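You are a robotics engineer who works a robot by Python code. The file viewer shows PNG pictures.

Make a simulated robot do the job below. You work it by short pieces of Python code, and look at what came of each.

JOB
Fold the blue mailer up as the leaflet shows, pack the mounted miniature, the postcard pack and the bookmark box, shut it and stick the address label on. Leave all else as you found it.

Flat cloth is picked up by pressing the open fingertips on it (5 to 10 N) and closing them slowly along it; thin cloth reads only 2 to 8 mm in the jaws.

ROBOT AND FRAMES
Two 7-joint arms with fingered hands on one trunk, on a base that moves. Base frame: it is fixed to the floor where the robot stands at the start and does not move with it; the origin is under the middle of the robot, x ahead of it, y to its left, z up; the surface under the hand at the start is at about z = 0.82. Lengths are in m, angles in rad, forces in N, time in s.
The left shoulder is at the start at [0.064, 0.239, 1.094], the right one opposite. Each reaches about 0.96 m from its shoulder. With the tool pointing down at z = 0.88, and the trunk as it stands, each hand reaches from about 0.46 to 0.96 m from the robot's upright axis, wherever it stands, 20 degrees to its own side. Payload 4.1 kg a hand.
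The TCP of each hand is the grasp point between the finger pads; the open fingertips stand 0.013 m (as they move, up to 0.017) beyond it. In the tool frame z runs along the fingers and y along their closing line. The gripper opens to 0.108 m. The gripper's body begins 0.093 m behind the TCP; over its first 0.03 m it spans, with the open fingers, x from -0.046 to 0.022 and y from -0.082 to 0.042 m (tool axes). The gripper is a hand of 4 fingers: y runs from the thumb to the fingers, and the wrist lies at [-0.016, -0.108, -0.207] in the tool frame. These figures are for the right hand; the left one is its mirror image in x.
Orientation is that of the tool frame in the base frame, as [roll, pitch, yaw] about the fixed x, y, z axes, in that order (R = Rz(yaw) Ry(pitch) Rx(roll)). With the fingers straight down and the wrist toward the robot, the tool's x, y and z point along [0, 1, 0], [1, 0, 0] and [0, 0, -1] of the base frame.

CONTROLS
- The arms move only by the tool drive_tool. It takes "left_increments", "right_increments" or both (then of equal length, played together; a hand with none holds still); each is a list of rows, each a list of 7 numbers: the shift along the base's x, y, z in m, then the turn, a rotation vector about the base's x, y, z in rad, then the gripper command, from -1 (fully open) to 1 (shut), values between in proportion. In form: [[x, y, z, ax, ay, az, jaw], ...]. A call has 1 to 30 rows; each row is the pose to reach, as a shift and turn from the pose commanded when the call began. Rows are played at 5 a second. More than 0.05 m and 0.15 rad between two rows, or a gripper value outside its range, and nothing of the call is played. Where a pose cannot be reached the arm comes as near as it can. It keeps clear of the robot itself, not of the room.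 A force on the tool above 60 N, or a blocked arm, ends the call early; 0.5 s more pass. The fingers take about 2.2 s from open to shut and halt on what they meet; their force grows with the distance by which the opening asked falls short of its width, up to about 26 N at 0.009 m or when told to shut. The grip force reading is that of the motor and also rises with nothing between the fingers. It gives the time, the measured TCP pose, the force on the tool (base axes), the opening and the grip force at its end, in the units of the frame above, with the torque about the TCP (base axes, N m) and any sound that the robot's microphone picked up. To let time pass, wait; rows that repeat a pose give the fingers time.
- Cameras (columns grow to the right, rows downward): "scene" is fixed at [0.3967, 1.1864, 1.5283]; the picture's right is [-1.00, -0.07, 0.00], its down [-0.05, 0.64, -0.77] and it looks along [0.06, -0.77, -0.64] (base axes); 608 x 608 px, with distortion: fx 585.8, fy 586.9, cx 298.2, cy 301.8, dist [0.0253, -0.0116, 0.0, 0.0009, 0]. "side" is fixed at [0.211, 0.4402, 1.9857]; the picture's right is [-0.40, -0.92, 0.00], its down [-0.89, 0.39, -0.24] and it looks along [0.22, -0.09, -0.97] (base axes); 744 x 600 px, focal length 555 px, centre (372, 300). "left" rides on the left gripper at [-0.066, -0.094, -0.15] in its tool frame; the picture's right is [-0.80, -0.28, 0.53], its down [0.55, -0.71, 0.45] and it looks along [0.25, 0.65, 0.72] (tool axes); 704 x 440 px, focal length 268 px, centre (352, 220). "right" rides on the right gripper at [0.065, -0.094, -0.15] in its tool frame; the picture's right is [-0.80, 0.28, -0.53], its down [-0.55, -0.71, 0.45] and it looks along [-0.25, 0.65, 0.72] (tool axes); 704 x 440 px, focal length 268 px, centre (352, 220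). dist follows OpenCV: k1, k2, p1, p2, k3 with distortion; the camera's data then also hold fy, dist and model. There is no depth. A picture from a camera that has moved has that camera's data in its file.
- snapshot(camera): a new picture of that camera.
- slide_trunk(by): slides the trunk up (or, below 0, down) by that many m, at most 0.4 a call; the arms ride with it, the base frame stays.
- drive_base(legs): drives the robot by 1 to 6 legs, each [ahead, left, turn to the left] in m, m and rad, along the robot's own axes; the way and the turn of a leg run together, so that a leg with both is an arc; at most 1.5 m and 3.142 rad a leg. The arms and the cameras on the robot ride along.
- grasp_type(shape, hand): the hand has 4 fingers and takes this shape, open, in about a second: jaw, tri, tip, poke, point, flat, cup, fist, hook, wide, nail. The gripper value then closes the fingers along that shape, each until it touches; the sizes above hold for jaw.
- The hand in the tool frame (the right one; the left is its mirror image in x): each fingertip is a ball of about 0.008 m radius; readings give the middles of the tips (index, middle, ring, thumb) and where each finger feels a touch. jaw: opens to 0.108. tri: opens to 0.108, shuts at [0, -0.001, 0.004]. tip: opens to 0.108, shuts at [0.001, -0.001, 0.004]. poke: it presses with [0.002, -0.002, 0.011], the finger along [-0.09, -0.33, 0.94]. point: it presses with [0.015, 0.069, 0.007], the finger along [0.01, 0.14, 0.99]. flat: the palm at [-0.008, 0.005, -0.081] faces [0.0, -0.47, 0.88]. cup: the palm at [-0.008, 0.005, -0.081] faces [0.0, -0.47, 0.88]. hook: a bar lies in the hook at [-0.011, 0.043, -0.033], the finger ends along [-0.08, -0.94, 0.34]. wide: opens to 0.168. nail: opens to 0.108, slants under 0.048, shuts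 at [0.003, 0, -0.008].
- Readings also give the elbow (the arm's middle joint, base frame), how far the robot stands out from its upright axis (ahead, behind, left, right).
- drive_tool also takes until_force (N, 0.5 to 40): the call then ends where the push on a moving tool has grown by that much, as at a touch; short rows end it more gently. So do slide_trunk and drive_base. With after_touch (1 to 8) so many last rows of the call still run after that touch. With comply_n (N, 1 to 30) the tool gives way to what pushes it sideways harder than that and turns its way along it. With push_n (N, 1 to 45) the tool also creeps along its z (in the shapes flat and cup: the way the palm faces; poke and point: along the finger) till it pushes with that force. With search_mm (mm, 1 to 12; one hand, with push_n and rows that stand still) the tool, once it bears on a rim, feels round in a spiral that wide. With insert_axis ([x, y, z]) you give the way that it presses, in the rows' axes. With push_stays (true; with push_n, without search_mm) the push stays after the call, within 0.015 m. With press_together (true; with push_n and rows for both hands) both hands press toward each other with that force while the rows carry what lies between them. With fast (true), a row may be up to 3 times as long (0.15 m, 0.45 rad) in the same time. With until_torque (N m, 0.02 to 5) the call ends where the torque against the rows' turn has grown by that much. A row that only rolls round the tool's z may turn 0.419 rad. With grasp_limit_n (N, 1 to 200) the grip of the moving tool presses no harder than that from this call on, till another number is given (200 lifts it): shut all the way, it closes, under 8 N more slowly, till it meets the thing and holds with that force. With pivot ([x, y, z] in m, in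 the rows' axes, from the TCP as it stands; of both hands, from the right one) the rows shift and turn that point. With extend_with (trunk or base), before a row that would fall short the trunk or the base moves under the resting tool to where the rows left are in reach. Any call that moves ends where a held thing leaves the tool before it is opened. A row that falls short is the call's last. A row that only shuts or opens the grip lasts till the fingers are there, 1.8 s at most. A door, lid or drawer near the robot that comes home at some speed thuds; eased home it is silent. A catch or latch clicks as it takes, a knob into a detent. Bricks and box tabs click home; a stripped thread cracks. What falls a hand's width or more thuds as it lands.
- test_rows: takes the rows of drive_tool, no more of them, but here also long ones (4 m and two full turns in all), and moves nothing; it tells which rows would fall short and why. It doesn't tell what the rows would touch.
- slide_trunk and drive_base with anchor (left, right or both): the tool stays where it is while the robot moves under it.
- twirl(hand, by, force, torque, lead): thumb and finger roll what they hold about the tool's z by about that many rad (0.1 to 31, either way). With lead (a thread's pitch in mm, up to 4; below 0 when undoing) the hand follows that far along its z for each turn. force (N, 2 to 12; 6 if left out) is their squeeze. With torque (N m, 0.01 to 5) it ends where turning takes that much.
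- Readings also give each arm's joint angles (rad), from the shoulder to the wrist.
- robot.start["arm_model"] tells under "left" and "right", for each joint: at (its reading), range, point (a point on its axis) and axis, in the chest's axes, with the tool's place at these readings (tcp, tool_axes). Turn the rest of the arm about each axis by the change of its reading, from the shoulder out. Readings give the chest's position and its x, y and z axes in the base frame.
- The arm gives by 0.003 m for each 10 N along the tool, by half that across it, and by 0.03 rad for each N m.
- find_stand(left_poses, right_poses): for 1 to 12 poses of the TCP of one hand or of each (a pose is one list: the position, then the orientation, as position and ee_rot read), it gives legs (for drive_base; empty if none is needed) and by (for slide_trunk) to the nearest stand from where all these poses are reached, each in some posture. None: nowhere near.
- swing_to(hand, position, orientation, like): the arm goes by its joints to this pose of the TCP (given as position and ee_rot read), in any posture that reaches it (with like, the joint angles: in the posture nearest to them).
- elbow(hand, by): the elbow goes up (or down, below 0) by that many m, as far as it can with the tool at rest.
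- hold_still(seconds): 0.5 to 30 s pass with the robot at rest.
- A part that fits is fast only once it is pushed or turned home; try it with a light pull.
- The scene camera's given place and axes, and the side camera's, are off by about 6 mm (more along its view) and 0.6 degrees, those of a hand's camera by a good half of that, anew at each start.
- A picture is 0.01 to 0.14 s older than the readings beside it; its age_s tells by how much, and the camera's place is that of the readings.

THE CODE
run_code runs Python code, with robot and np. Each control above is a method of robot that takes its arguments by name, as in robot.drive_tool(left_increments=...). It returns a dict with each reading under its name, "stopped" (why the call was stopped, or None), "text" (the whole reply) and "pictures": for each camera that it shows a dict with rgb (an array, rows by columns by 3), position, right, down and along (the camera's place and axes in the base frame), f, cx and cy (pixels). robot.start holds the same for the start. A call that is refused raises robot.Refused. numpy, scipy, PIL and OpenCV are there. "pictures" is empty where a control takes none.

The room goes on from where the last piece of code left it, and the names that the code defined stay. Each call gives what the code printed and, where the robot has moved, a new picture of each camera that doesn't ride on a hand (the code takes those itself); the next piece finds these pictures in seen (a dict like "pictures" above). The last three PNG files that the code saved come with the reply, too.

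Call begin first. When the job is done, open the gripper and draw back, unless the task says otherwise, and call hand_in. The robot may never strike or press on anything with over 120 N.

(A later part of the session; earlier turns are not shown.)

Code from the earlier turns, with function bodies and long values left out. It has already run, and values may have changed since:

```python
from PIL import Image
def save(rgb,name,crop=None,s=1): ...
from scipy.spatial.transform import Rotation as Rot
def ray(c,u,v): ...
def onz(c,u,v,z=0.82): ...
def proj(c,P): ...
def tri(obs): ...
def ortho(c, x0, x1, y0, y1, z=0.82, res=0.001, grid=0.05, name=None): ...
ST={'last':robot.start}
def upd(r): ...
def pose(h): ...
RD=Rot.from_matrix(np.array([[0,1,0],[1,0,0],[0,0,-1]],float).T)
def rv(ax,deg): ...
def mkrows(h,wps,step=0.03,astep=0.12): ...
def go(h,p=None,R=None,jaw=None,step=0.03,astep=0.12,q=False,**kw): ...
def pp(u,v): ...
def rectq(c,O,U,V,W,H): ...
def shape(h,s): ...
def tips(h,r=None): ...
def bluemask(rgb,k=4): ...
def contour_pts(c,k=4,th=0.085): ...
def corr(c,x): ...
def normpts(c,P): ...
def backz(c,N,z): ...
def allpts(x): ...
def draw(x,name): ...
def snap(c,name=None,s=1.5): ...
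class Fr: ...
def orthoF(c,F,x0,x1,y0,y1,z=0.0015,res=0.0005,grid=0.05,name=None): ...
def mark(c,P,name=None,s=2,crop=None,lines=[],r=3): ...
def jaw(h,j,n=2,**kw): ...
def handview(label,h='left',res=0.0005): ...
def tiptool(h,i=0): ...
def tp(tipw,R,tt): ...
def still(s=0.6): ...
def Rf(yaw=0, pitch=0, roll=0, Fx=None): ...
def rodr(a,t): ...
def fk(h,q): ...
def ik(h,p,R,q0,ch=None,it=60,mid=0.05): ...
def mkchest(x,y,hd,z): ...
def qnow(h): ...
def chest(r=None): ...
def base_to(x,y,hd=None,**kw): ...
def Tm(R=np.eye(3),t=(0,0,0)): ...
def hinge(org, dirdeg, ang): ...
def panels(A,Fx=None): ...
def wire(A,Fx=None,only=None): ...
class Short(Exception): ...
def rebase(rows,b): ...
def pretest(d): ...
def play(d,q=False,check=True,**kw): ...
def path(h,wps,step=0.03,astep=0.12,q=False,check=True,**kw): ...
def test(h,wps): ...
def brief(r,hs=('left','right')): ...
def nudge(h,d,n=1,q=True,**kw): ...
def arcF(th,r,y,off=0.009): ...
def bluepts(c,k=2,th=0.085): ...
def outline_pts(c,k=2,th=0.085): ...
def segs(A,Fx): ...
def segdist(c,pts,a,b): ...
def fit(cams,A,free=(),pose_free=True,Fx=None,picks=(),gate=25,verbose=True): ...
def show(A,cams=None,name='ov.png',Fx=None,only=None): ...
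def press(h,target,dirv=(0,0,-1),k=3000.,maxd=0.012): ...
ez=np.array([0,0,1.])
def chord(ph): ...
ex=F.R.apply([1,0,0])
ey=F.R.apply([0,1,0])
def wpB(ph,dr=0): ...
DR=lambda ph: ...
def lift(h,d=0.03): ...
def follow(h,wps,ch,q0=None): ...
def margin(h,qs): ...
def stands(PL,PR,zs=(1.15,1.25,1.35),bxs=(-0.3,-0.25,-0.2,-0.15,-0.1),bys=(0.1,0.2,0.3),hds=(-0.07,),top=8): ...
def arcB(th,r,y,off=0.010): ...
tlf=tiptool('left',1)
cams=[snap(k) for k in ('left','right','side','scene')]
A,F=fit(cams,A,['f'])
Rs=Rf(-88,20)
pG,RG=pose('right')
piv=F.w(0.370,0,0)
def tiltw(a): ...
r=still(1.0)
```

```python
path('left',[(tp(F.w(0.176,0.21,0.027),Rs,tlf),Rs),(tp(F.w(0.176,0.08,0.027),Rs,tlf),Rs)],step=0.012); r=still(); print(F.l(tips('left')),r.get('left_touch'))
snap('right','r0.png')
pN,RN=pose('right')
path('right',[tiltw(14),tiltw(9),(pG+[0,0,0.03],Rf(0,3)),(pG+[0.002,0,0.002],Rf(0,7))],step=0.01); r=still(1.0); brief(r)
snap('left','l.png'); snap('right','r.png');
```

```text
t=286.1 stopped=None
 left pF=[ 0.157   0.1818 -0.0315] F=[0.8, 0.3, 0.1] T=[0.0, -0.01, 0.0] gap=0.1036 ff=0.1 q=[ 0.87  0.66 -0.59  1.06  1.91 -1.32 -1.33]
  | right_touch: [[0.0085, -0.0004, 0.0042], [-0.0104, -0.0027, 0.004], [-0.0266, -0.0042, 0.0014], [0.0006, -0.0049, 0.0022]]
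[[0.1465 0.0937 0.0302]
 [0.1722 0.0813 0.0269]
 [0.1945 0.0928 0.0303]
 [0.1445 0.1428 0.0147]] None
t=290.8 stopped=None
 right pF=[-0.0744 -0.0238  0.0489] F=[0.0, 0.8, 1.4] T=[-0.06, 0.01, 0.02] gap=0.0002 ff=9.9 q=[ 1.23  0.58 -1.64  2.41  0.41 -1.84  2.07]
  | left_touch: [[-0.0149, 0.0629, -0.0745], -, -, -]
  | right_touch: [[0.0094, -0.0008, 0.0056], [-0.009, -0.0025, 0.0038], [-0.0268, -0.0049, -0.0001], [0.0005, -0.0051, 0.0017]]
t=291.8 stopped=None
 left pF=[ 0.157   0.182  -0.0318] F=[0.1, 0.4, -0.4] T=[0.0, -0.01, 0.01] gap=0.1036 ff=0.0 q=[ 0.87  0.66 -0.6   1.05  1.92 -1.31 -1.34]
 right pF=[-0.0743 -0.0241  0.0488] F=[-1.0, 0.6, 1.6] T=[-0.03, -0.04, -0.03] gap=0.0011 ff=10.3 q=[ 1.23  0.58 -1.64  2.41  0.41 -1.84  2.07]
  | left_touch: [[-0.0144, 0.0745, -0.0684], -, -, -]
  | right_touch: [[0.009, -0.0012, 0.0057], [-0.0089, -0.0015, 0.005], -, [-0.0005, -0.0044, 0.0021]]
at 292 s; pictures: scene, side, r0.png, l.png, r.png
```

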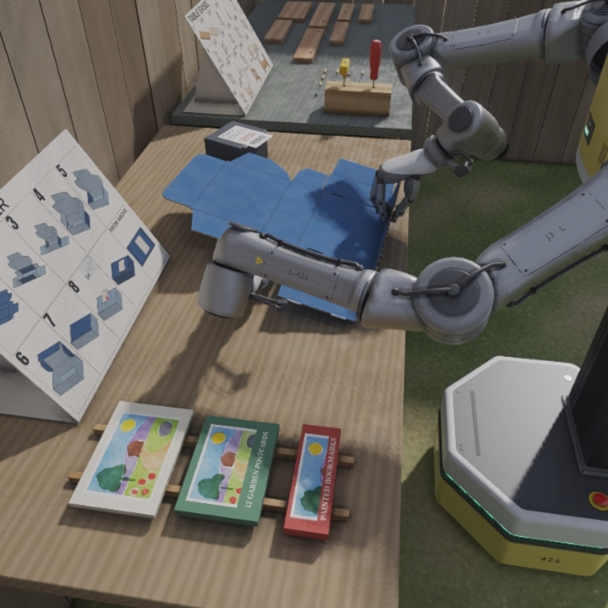

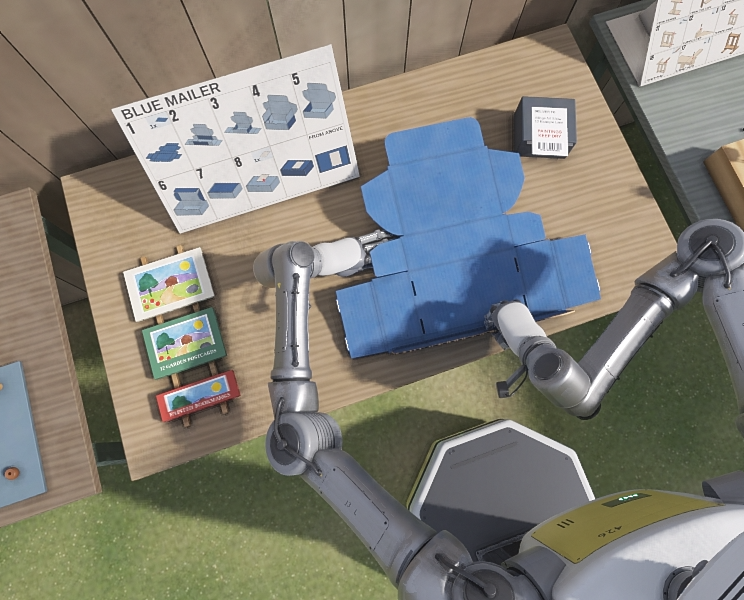

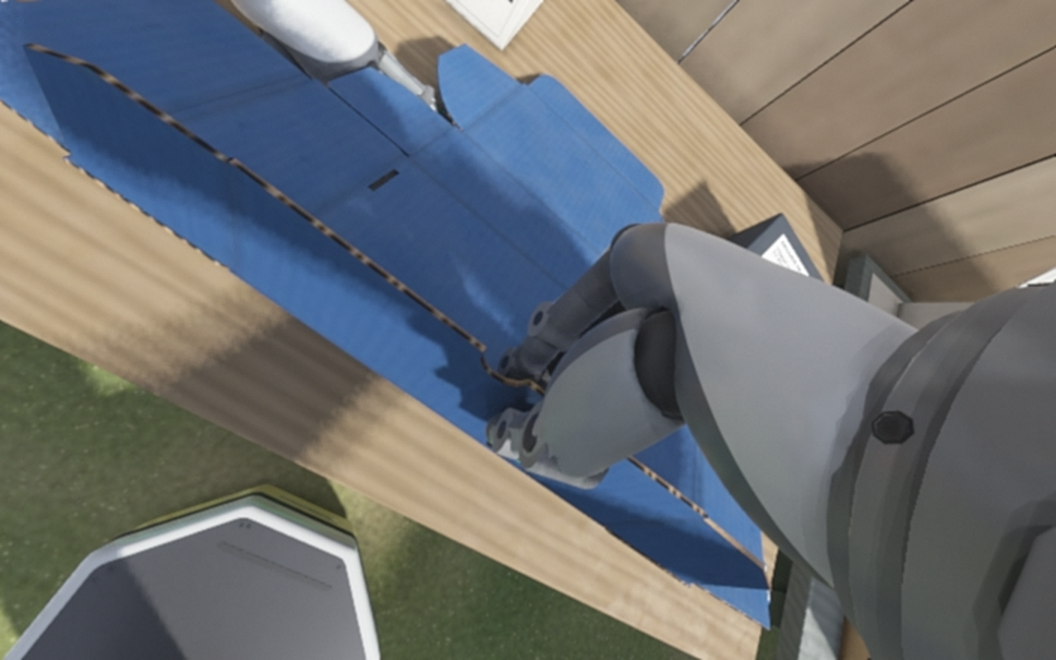

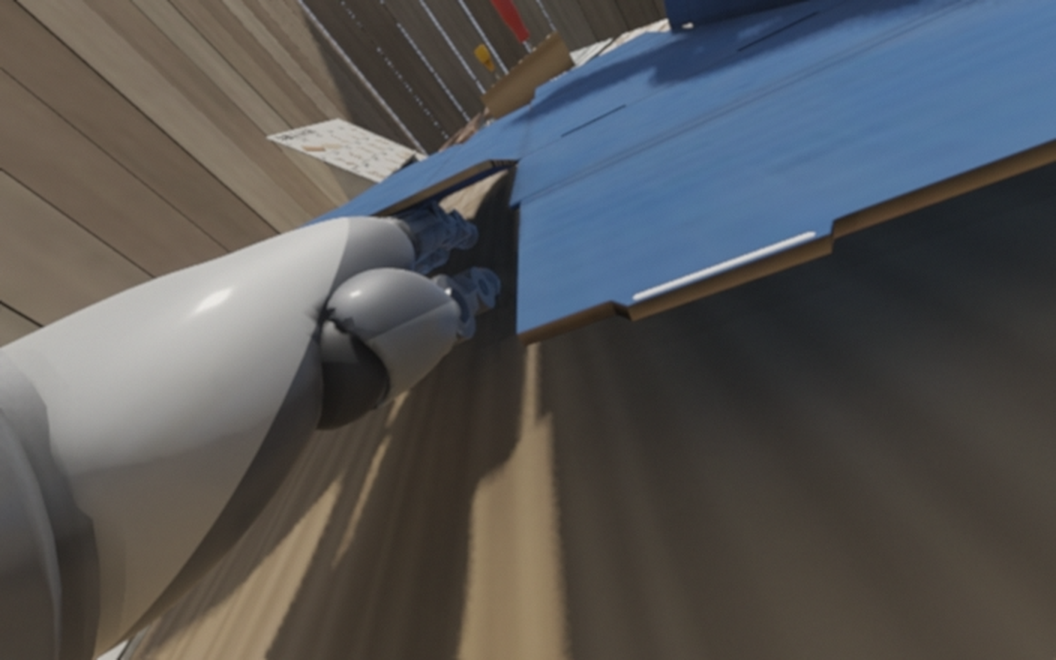

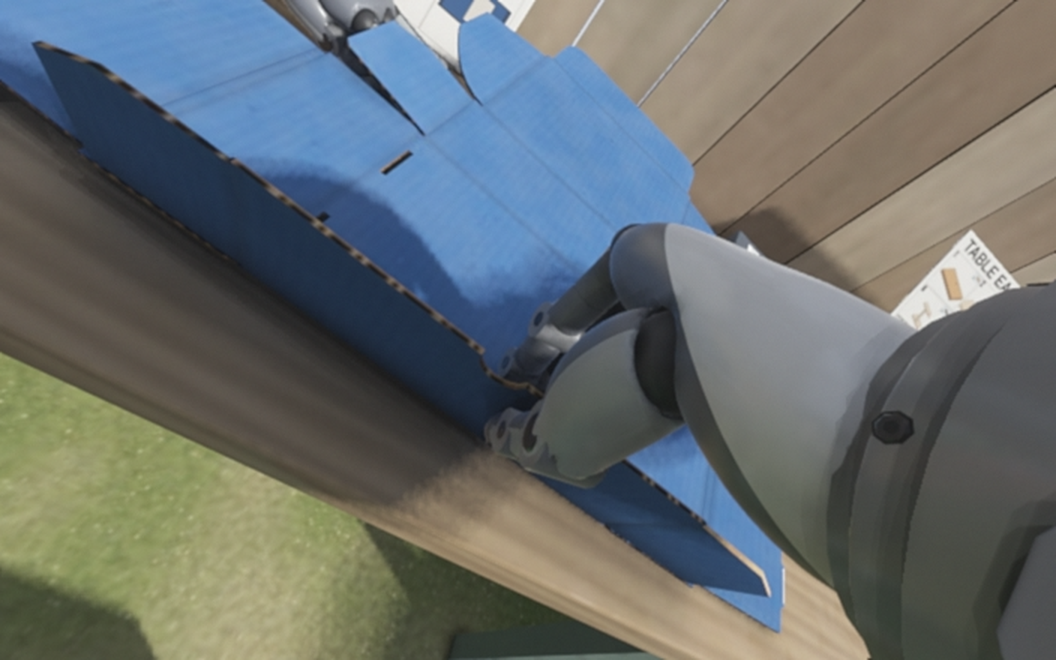

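```python
jaw('right',0.2,3); still()
path('right',[(F.w(-0.072,-0.025,0.13),Rf(0,3))],step=0.015,q=True)
jaw('right',-0.4,2,grasp_limit_n=200)
RRh=Rf(85,0)
path('right',[(F.w(0.02,-0.03,0.13),Rf(40,0)),(F.w(0.02,-0.03,0.09),RRh)])
snap('right','r.png')
```

```text
t=300.9 stopped=None
 right pF=[ 0.0211 -0.0303  0.0912] F=[-0.4, -0.3, 0.5] T=[0.03, 0.01, 0.01] gap=0.0732 ff=0.1 q=[ 1.5   0.89 -1.55  2.    1.63 -0.64 -0.12]
  | left_touch: [-, -, [0.0364, 0.0858, -0.0568], -]
at 301 s; pictures: scene, side, r.png
```

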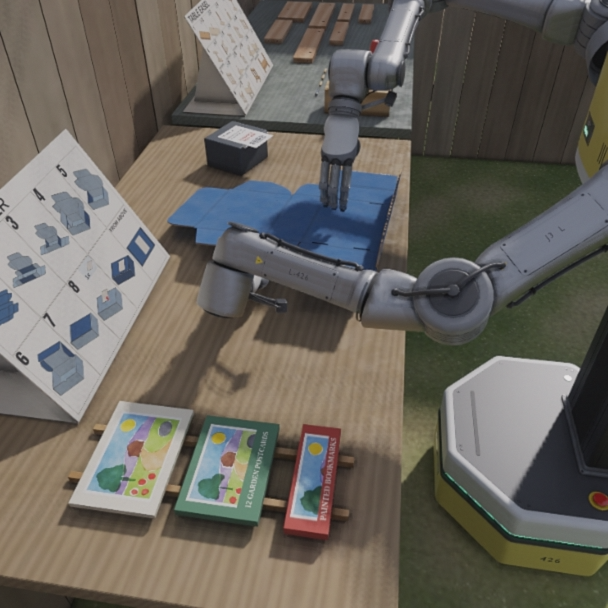

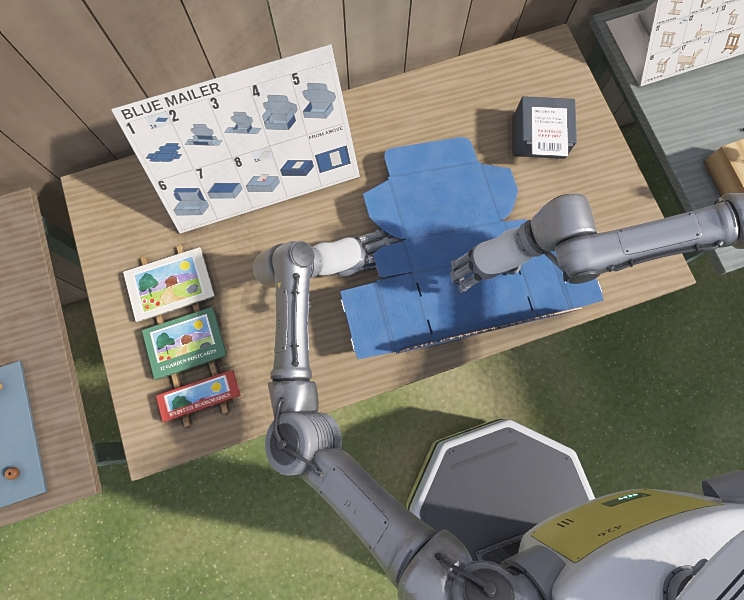

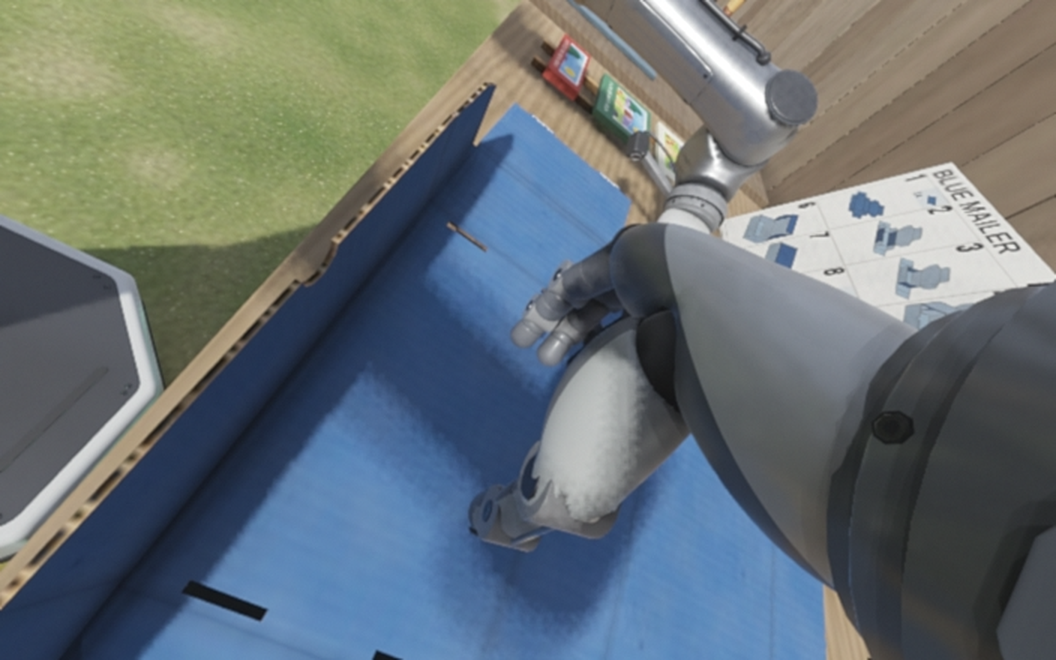

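```python
path('right',[(F.w(0.015,-0.02,0.05),RRh),(F.w(0.015,-0.02,0.018),RRh)],step=0.005); press('right',16)
A.update(b=20,bl=10); r=still(); brief(r)
cams=[snap(k) for k in ('left','right','side','scene')]; A,F=fit(cams,A,['b','lid','bl','dl'],gate=40); show(A,cams[:3])
```

```text
t=304.6 stopped=None
 right pF=[ 0.0157 -0.0188  0.0211] F=[1.0, -1.7, 11.9] T=[0.4, -0.26, -0.1] gap=0.0727 ff=0.1 q=[ 1.4   0.82 -1.62  1.96  1.42 -0.55 -0.02]
  | left_touch: [[-0.0164, 0.1074, -0.0325], [0.013, 0.1061, -0.0427], -, -]
  | right_touch: [-, [-0.014, 0.0425, 0.0118], -, -]
right press 15.0 N after 0.0074 ['right_touch: [[0.0131, 0.0459, 0.0126], [-0.011, 0.044, 0.0123], -, [-0.0012, -0.0493, 0.0116]]']
t=312.4 stopped=None
 left pF=[ 0.1573  0.182  -0.033 ] F=[0.2, 2.8, -3.7] T=[0.2, 0.0, 0.09] gap=0.1037 ff=0.1 q=[ 0.87  0.66 -0.61  1.06  1.91 -1.31 -1.33]
 right pF=[ 0.0166 -0.0178  0.0155] F=[0.1, -0.1, 14.5] T=[0.11, -0.05, -0.06] gap=0.0726 ff=0.8 q=[ 1.4   0.81 -1.63  1.95  1.42 -0.55 -0.03]
  | left_touch: [[-0.0178, 0.1106, -0.0359], -, -, -]
  | right_touch: [[0.0123, 0.0458, 0.0116], [-0.0108, 0.0442, 0.0115], -, [-0.0011, -0.0496, 0.0128]]
fit: o [0.3749 0.1282 0.82  ] deg -11.81 {'b': np.float64(30.4), 'lid': np.float64(4.0), 'bl': np.float64(-53.2), 'dl': np.float64(1.4)} median px 0.77 n [148, 197, 226, 141]
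Traceback (most recent call last):
  File "code43", line 4, in <module>
    cams=[snap(k) for k in ('left','right','side','scene')]; A,F=fit(cams,A,['b','lid','bl','dl'],gate=40); show(A,cams[:3])
                                                                                                            ~~~~^^^^^^^^^^^^
  File "code24", line 49, in show
    Image.fromarray(np.vstack([mark(c,[],lines=wire(A,Fx,only),s=1.6) for c in cams])).save(name)
                    ~~~~~~~~~^^^^^^^^^^^^^^^^^^^^^^^^^^^^^^^^^^^^^^^^^^^^^^^^^^^^^^^^
ValueError: all the input array dimensions except for the concatenation axis must match exactly, but along dimension 1, the array at index 0 has size 1126 and the array at index 2 has size 1190
at 312 s; pictures: scene, side
```

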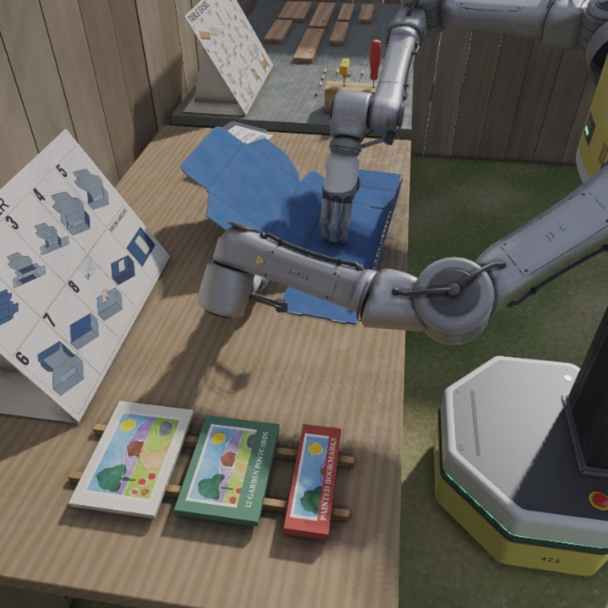

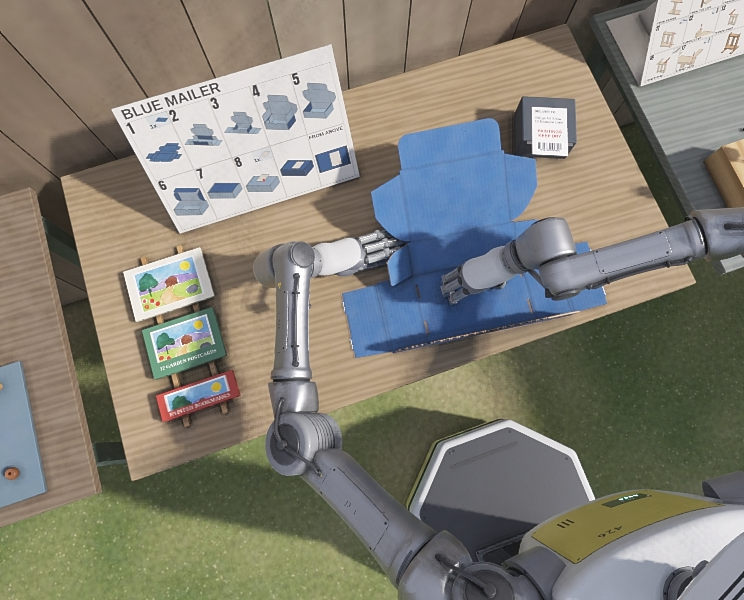

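```python
def show(A,cams=None,name='ov.png',Fx=None,only=None,P=()):
    cams=cams or [snap(k) for k in ('left','right')]
    ims=[]
    for c in cams:
        if c['name']=='side': im=mark(c,P,lines=wire(A,Fx,only),s=2.6,crop=(250,100,683,430))
        elif c['name']=='scene': im=mark(c,P,lines=wire(A,Fx,only),s=3.2,crop=(130,60,482,360))
        else: im=mark(c,P,lines=wire(A,Fx,only),s=1.6)
        ims.append(im[:,:1120])
    Image.fromarray(np.vstack(ims)).save(name)
def look(free=(),pose_free=True,which=('left','right','side','scene'),gate=25,out=True):
    global A,F,cams,ex,ey
    cams=[snap(k) for k in which]; A,F=fit(cams,A,free,pose_free=pose_free,gate=gate)
    ex=F.R.apply([1,0,0]); ey=F.R.apply([0,1,0])
    if out:
        show(A,cams[:2],'ov1.png')
        if len(cams)>2: show(A,cams[2:],'ov2.png')
A['bl']=45; look(['b','lid','bl'])
print(F.l(tips('left')),F.l(tips('right')))
```

```text
fit: o [0.3755 0.1281 0.82  ] deg -12.17 {'b': np.float64(32.1), 'lid': np.float64(1.1), 'bl': np.float64(39.2)} median px 0.80 n [326, 217, 227, 143]
[[0.1302 0.1277 0.0309]
 [0.158  0.1186 0.0245]
 [0.1791 0.134  0.0264]
 [0.1217 0.1765 0.013 ]] [[ 0.0055  0.0446  0.0116]
 [ 0.0236  0.0466  0.0114]
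 [ 0.0402  0.0481  0.0158]
 [ 0.0215 -0.0433  0.0136]]
at 312 s; pictures: ov1.png, ov2.png
```

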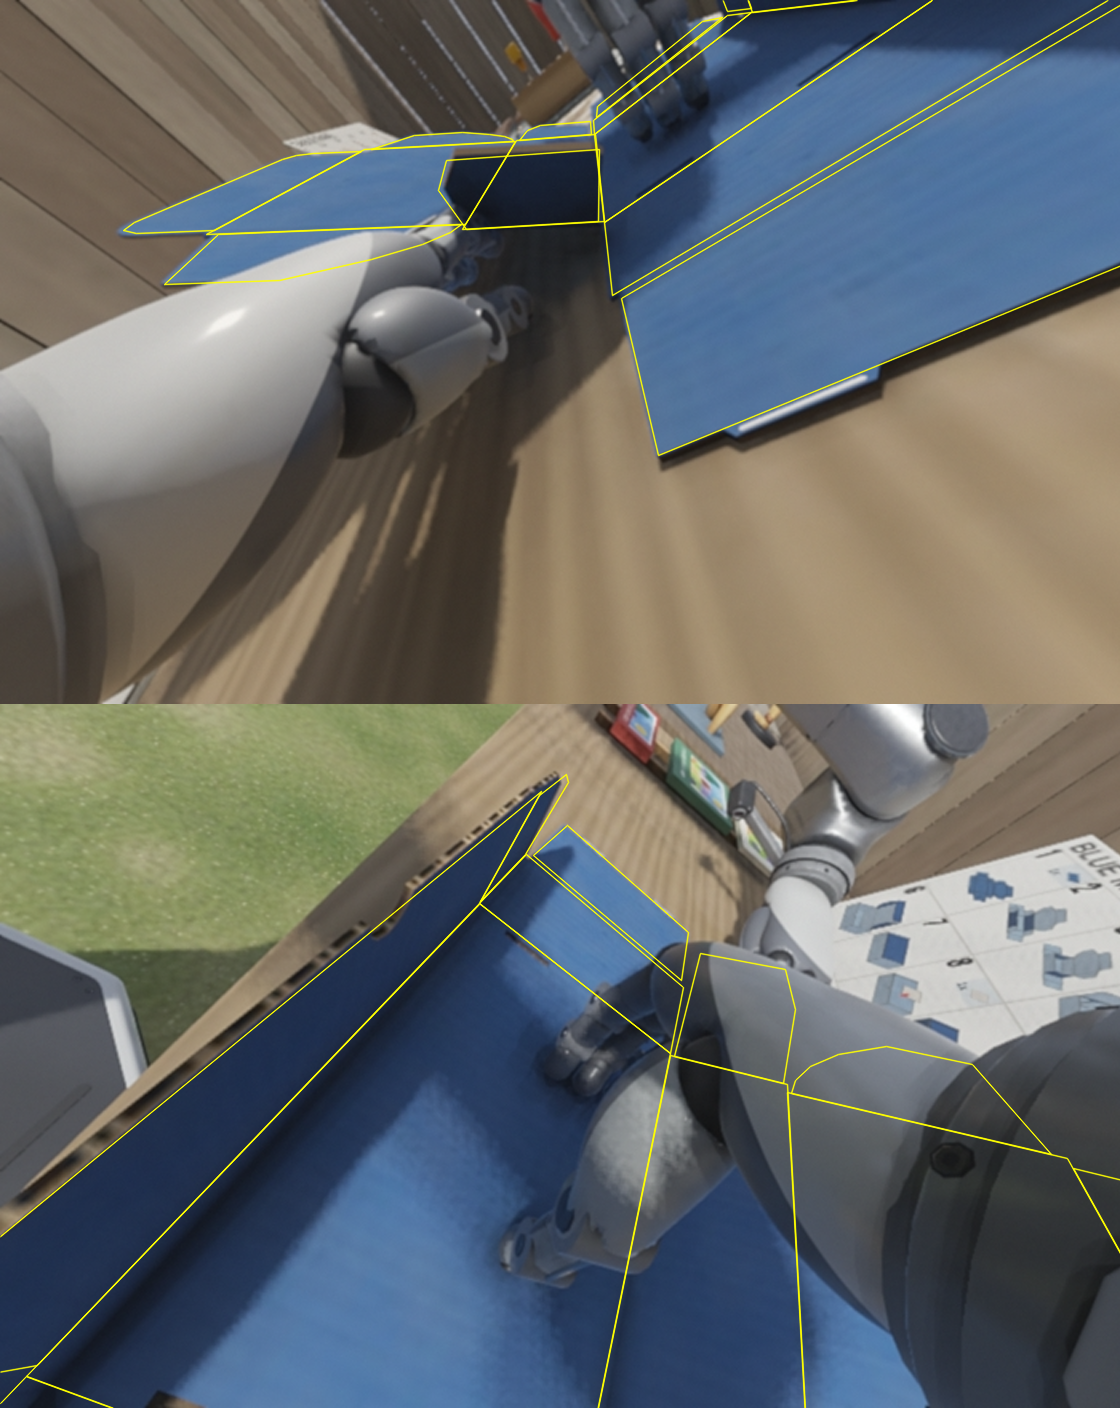

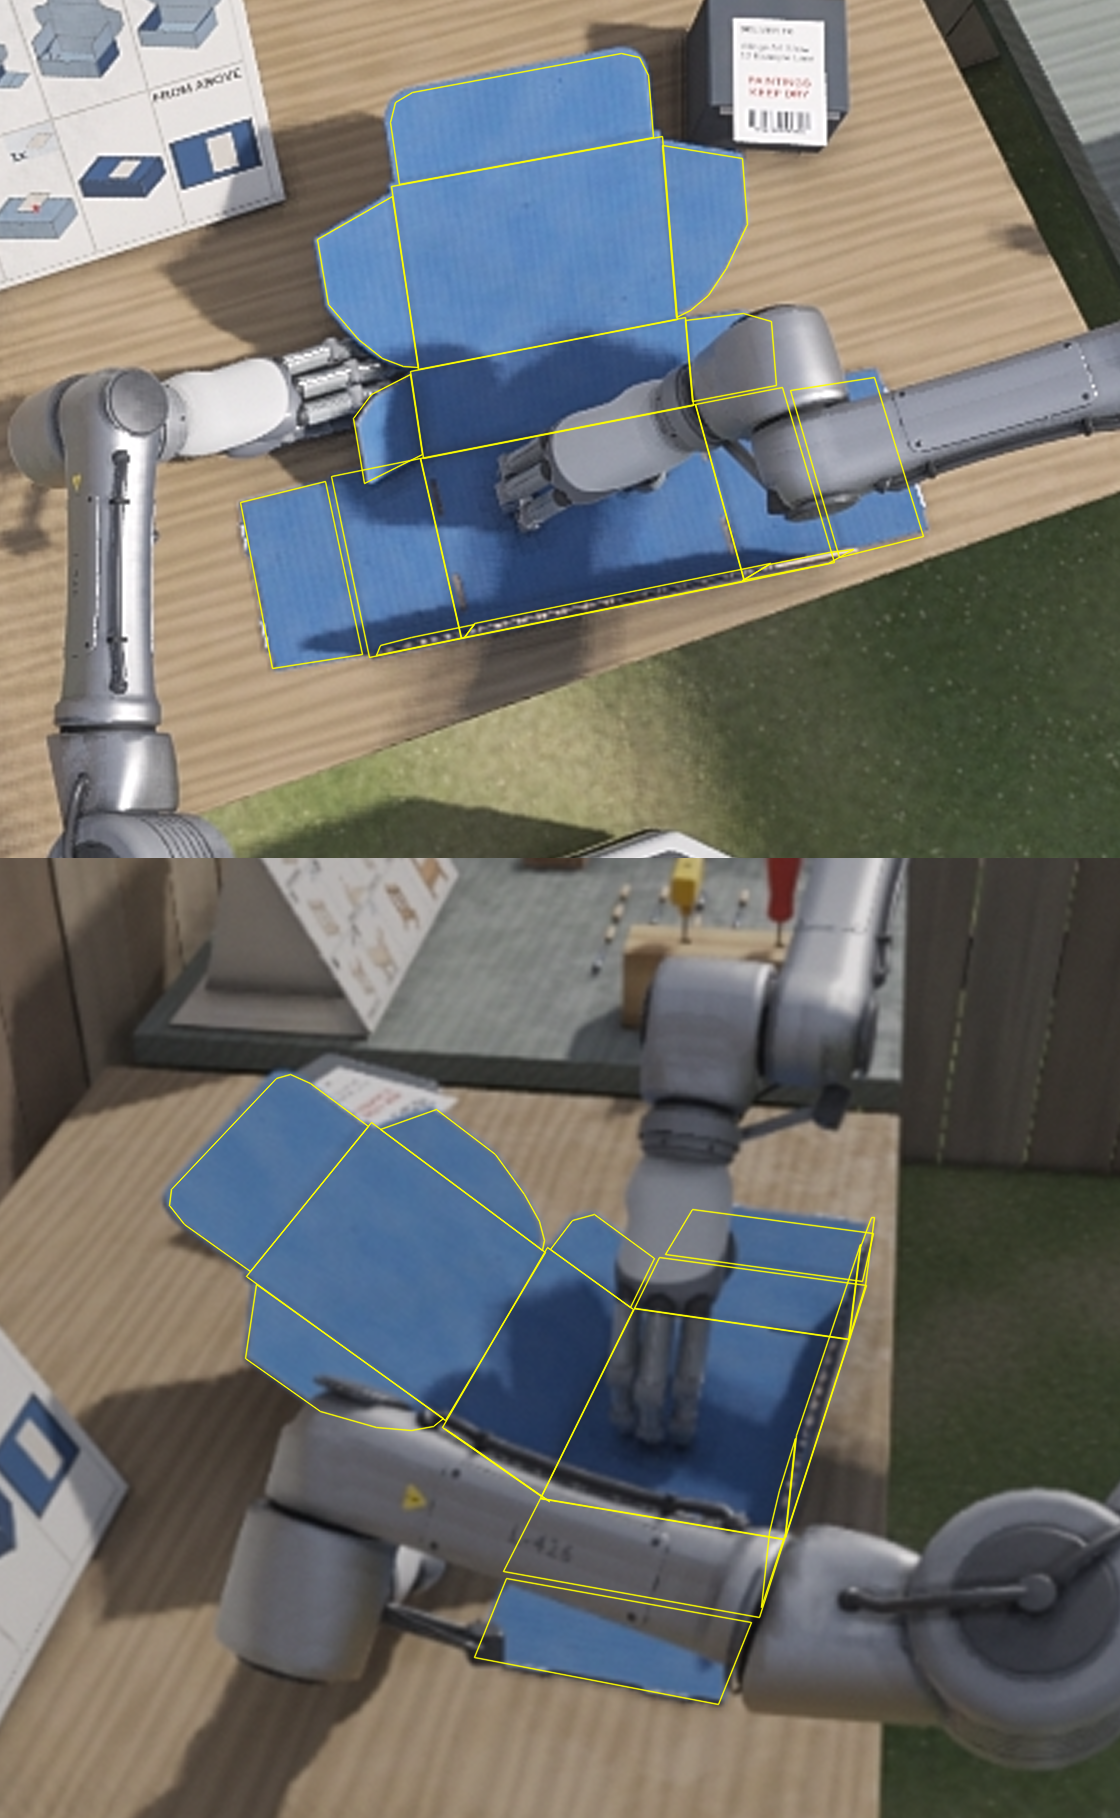

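```python
ti=tiptool('left',0); print(ti)
def Rlid(th):
    pitch=np.interp(th,[30,55],[20,26]); yaw=np.interp(th,[30,60],[-84,-96]); rho=np.interp(th,[30,60,126],[15,15,55])
    return F.R*rv('y',-rho)*rv('z',yaw)*rv('y',-pitch)*RD
def wpLid(th,r=0.12,y=0.08):
    R=Rlid(th); return (tp(arcB(th,r,y,0.010),R,ti),R)
p,R=pose('left')
w=[(p+F.R.apply([0.012,-0.025,0.008]),R),wpLid(33,0.095,0.09),wpLid(38,0.105,0.085)]
print(test('left',w+[wpLid(t) for t in range(45,131,10)]))
path('left',w,step=0.006); r=still(); brief(r,['left'])
path('left',[wpLid(t) for t in (45,52,58,64,70)],step=0.008); r=still(); brief(r)
A.update(b=70,lid=8,bl=15); look(['b','lid','bl','dl'])
```

```text
[-0.0133  0.1049 -0.0304]
every row is in reach
True
t=316.1 stopped=None
 left pF=[ 0.1924  0.1716 -0.0044] F=[0.0, 0.7, -3.8] T=[0.07, -0.02, 0.04] gap=0.0000 ff=0.0 q=[ 0.99  0.52 -0.53  0.85  1.88 -1.32 -1.65]
  | left_touch: [[-0.0177, 0.0799, -0.0721], -, -, -]
  | right_touch: [[0.0122, 0.0471, 0.0118], [-0.0098, 0.0397, 0.0119], -, [-0.0022, -0.0532, 0.0112]]
t=316.7 stopped=None
 left pF=[ 0.193   0.1721 -0.0019] F=[3.4, -0.2, -2.3] T=[0.02, 0.2, 0.08] gap=0.0000 ff=0.0 q=[ 0.99  0.52 -0.53  0.85  1.88 -1.32 -1.65]
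  | left_touch: [[-0.0184, 0.0796, -0.0703], -, -, -]
  | right_touch: [[0.012, 0.0478, 0.0116], [-0.0098, 0.0401, 0.012], -, [-0.0022, -0.0534, 0.0116]]
t=319.6 stopped=None
 left pF=[0.176  0.1574 0.0467] F=[2.2, -1.0, -1.3] T=[0.05, 0.17, 0.1] gap=0.1036 ff=0.2 q=[ 1.    0.58 -0.53  1.    1.95 -1.4  -1.7 ]
  | left_touch: [[-0.0188, 0.0949, -0.0425], -, -, -]
  | right_touch: [[0.0126, 0.0484, 0.0116], [-0.0105, 0.0405, 0.0115], -, [-0.0017, -0.0516, 0.012]]
t=320.1 stopped=None
 left pF=[0.1761 0.1573 0.0468] F=[1.8, -0.5, -0.8] T=[0.06, 0.06, 0.06] gap=0.0000 ff=0.1 q=[ 1.    0.58 -0.53  0.99  1.95 -1.4  -1.7 ]
 right pF=[ 0.0149 -0.0017  0.0143] F=[0.5, -1.9, 13.4] T=[0.13, -0.06, -0.02] gap=0.0734 ff=0.2 q=[ 1.4   0.81 -1.63  1.95  1.42 -0.55 -0.04]
  | left_touch: [[-0.02, 0.0753, -0.0623], -, -, -]
  | right_touch: [[0.012, 0.0477, 0.0122], [-0.0106, 0.0411, 0.013], -, [-0.0024, -0.0516, 0.0124]]
fit: o [0.3712 0.1187 0.82  ] deg -16.73 {'b': np.float64(69.0), 'lid': np.float64(7.0), 'bl': np.float64(25.5), 'dl': np.float64(12.8)} median px 0.53 n [274, 177, 199, 135]
at 320 s; pictures: scene, side, ov1.png, ov2.png
```

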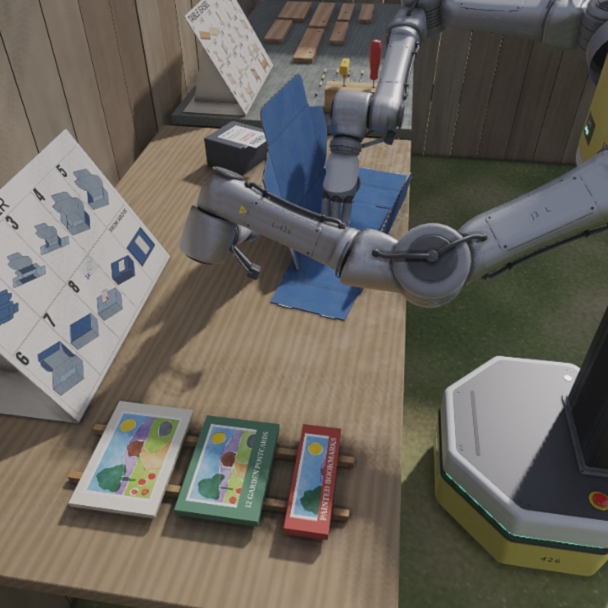

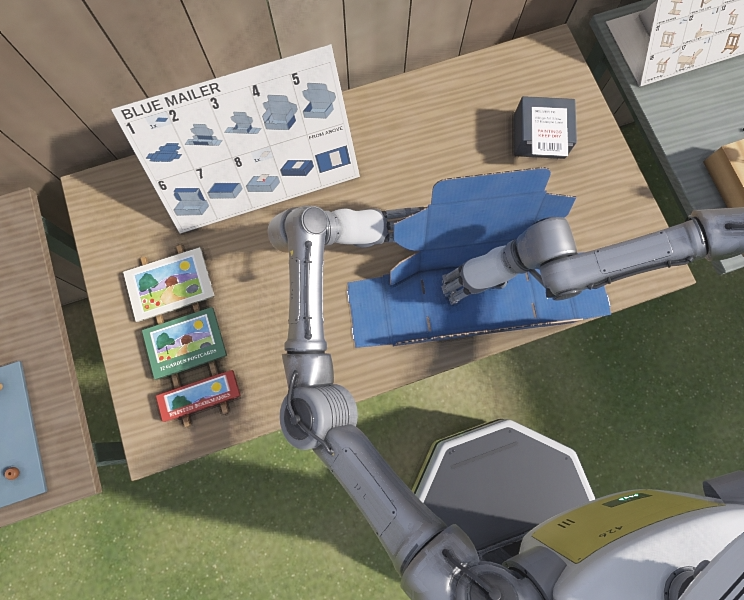

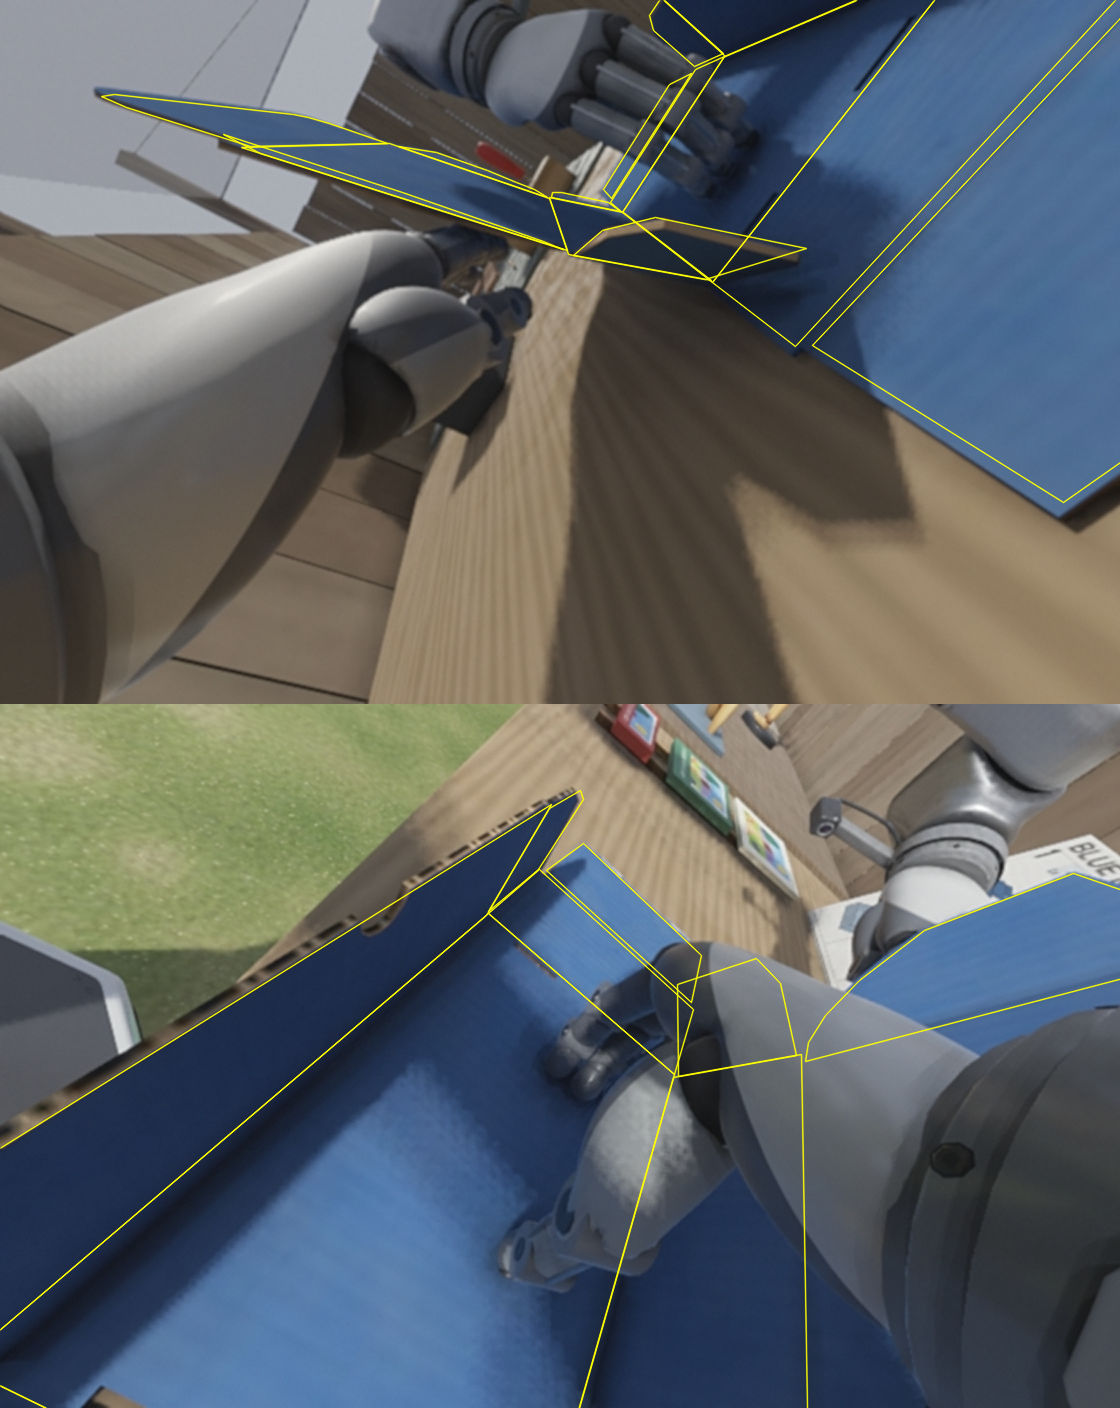

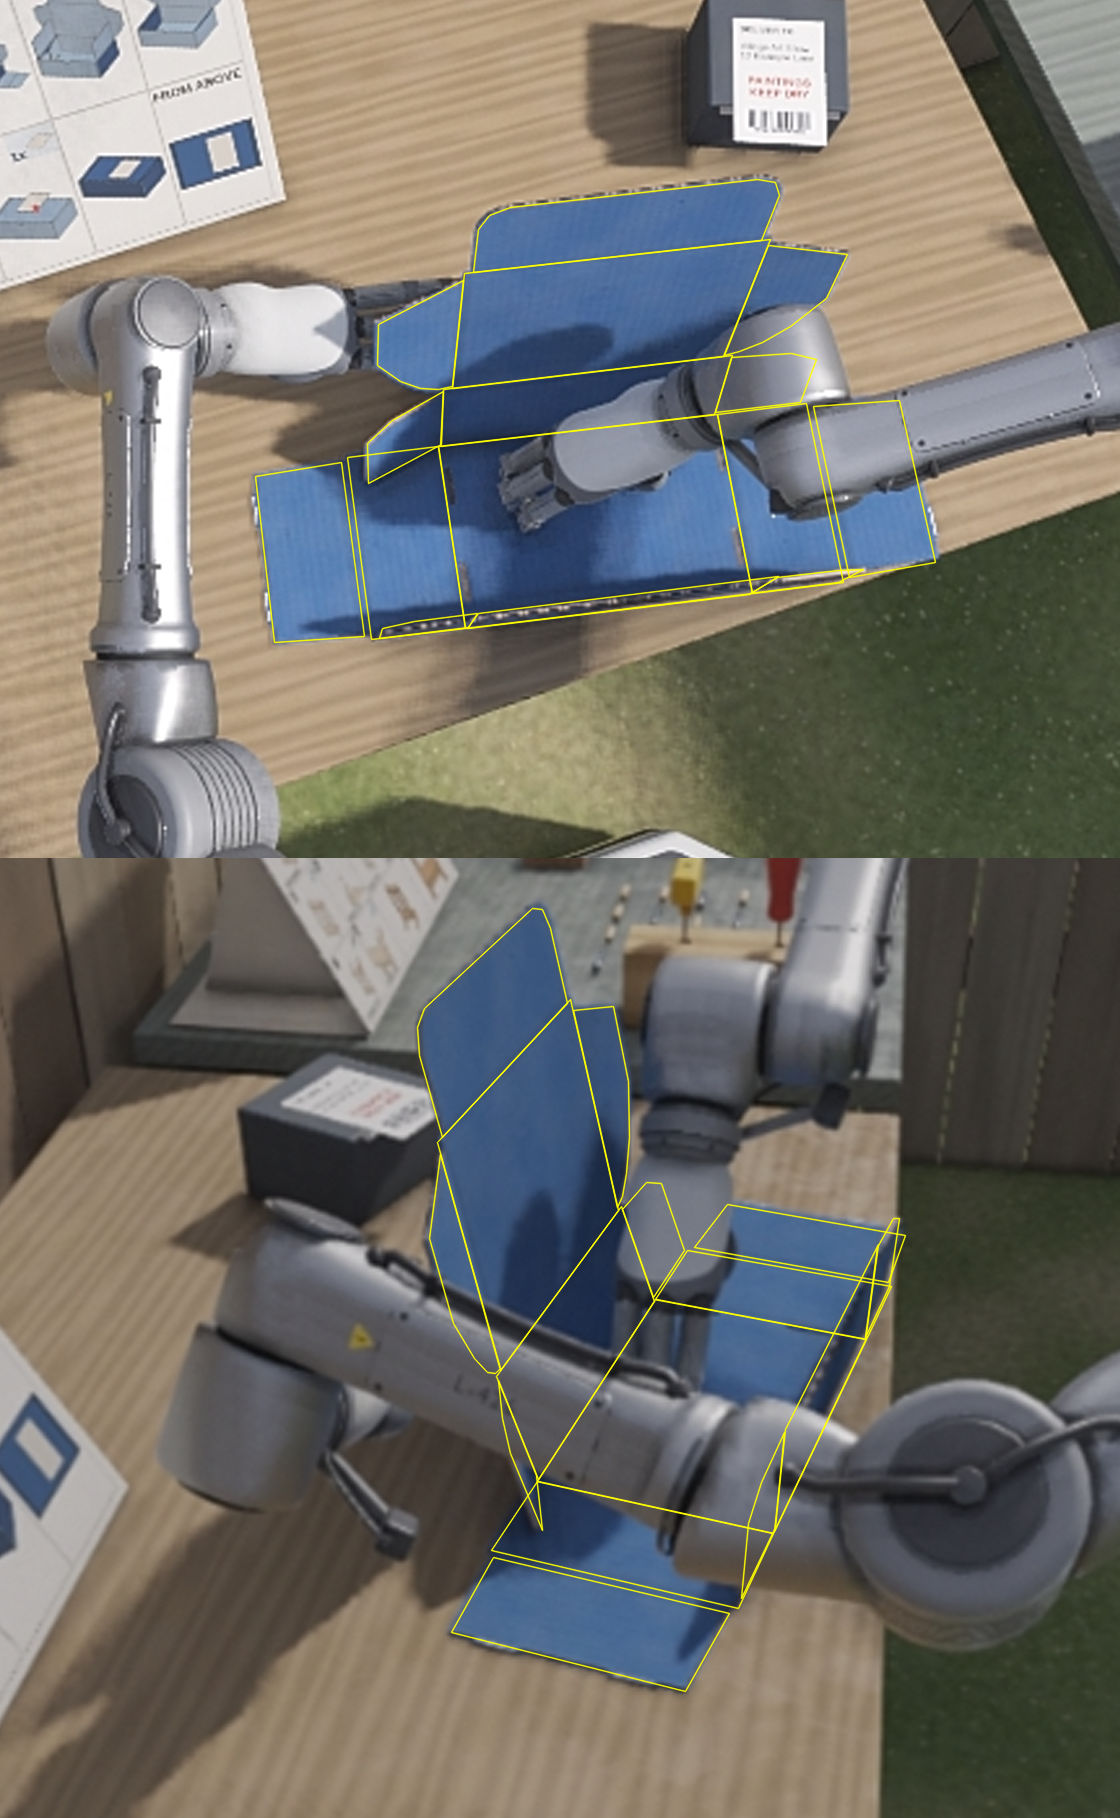

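```python
path('left',[wpLid(t,0.125,0.09) for t in (60,50,42,34)],step=0.01,q=True)
p,R=pose('left'); path('left',[(p+ey*0.13,R)],step=0.015,q=True)
p,R=pose('left'); path('left',[(p+ey*0.02+ez*0.08-ex*0.05,Rf(-80,20))],q=True)
lift('right',0.04); go('right',F.w(-0.01,-0.03,0.13),q=True)
A.update(b=38,lid=0,dl=0); look(['b','lid','bl','dl','f'])
```

```text
left hand would fall short: row 3, 4, 5, 6, 7, 8, 9 (row 3: the arm is stretched; short by 0.007 m and 0.035 rad; the last pose is in reach with the trunk moved by -0.05 m; with extend_with the robot looks for a place from which the rows are in reach)
left fingertips at the last pose, as now bent (base frame): [[0.575, 0.153, 0.88], [0.596, 0.136, 0.884], [0.621, 0.14, 0.892], [0.589, 0.199, 0.864]]
Traceback (most recent call last):
  File "code46", line 2, in <module>
    path('left',[wpLid(t,0.125,0.09) for t in (60,50,42,34)],step=0.01,q=True)
    ~~~~^^^^^^^^^^^^^^^^^^^^^^^^^^^^^^^^^^^^^^^^^^^^^^^^^^^^^^^^^^^^^^^^^^^^^^
  File "code21", line 25, in path
    return play({h:mkrows(h,wps,step,astep)},q,check,**kw)
  File "code21", line 13, in play
    if not ok: print(t); raise Short('not moved')
                         ^^^^^^^^^^^^^^^^^^^^^^^^
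Short: not moved
at 320 s; pictures: scene, side
```

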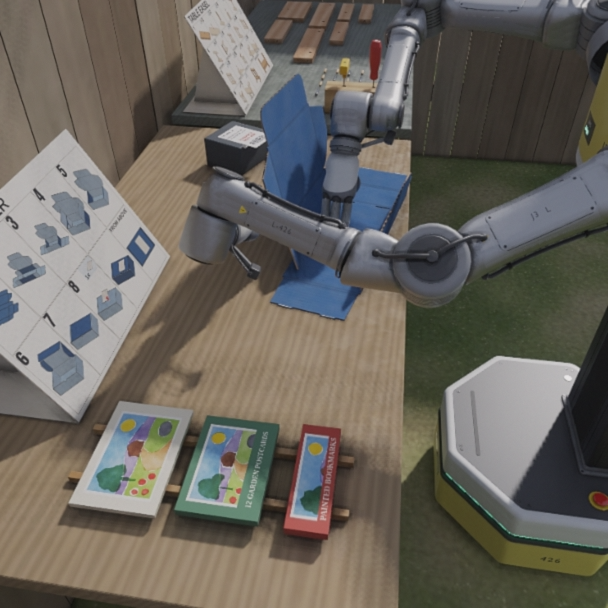

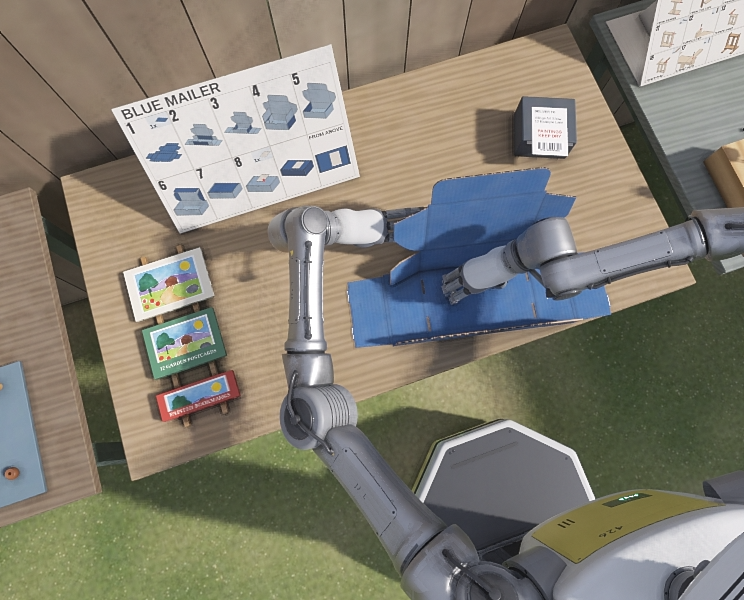

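```python
def wpL2(th,r,y,yaw):
    R=F.R*rv('y',-15)*rv('z',yaw)*rv('y',-22)*RD; return (tp(arcB(th,r,y,0.010),R,ti),R)
path('left',[wpL2(58,0.125,0.095,-84),wpL2(48,0.125,0.095,-78),wpL2(40,0.125,0.095,-74),wpL2(30,0.125,0.095,-72)],step=0.01,q=True)
r=still(); print(r.get('left_touch'))
p,R=pose('left'); path('left',[(p+ey*0.12-ex*0.02,R)],step=0.015,q=True)
p,R=pose('left'); path('left',[(p+ey*0.02+ez*0.08-ex*0.05,Rf(-70,20))],q=True)
lift('right',0.04); go('right',F.w(-0.01,-0.03,0.13),q=True)
A.update(b=38,lid=0,dl=0); look(['b','lid','bl','dl','f'])
```

```text
None
fit: o [0.3749 0.1188 0.82  ] deg -16.37 {'b': np.float64(36.5), 'lid': np.float64(-0.2), 'bl': np.float64(26.3), 'dl': np.float64(4.8), 'f': np.float64(86.8)} median px 0.39 n [324, 207, 234, 147]
at 329 s; pictures: scene, side, ov1.png, ov2.png
```

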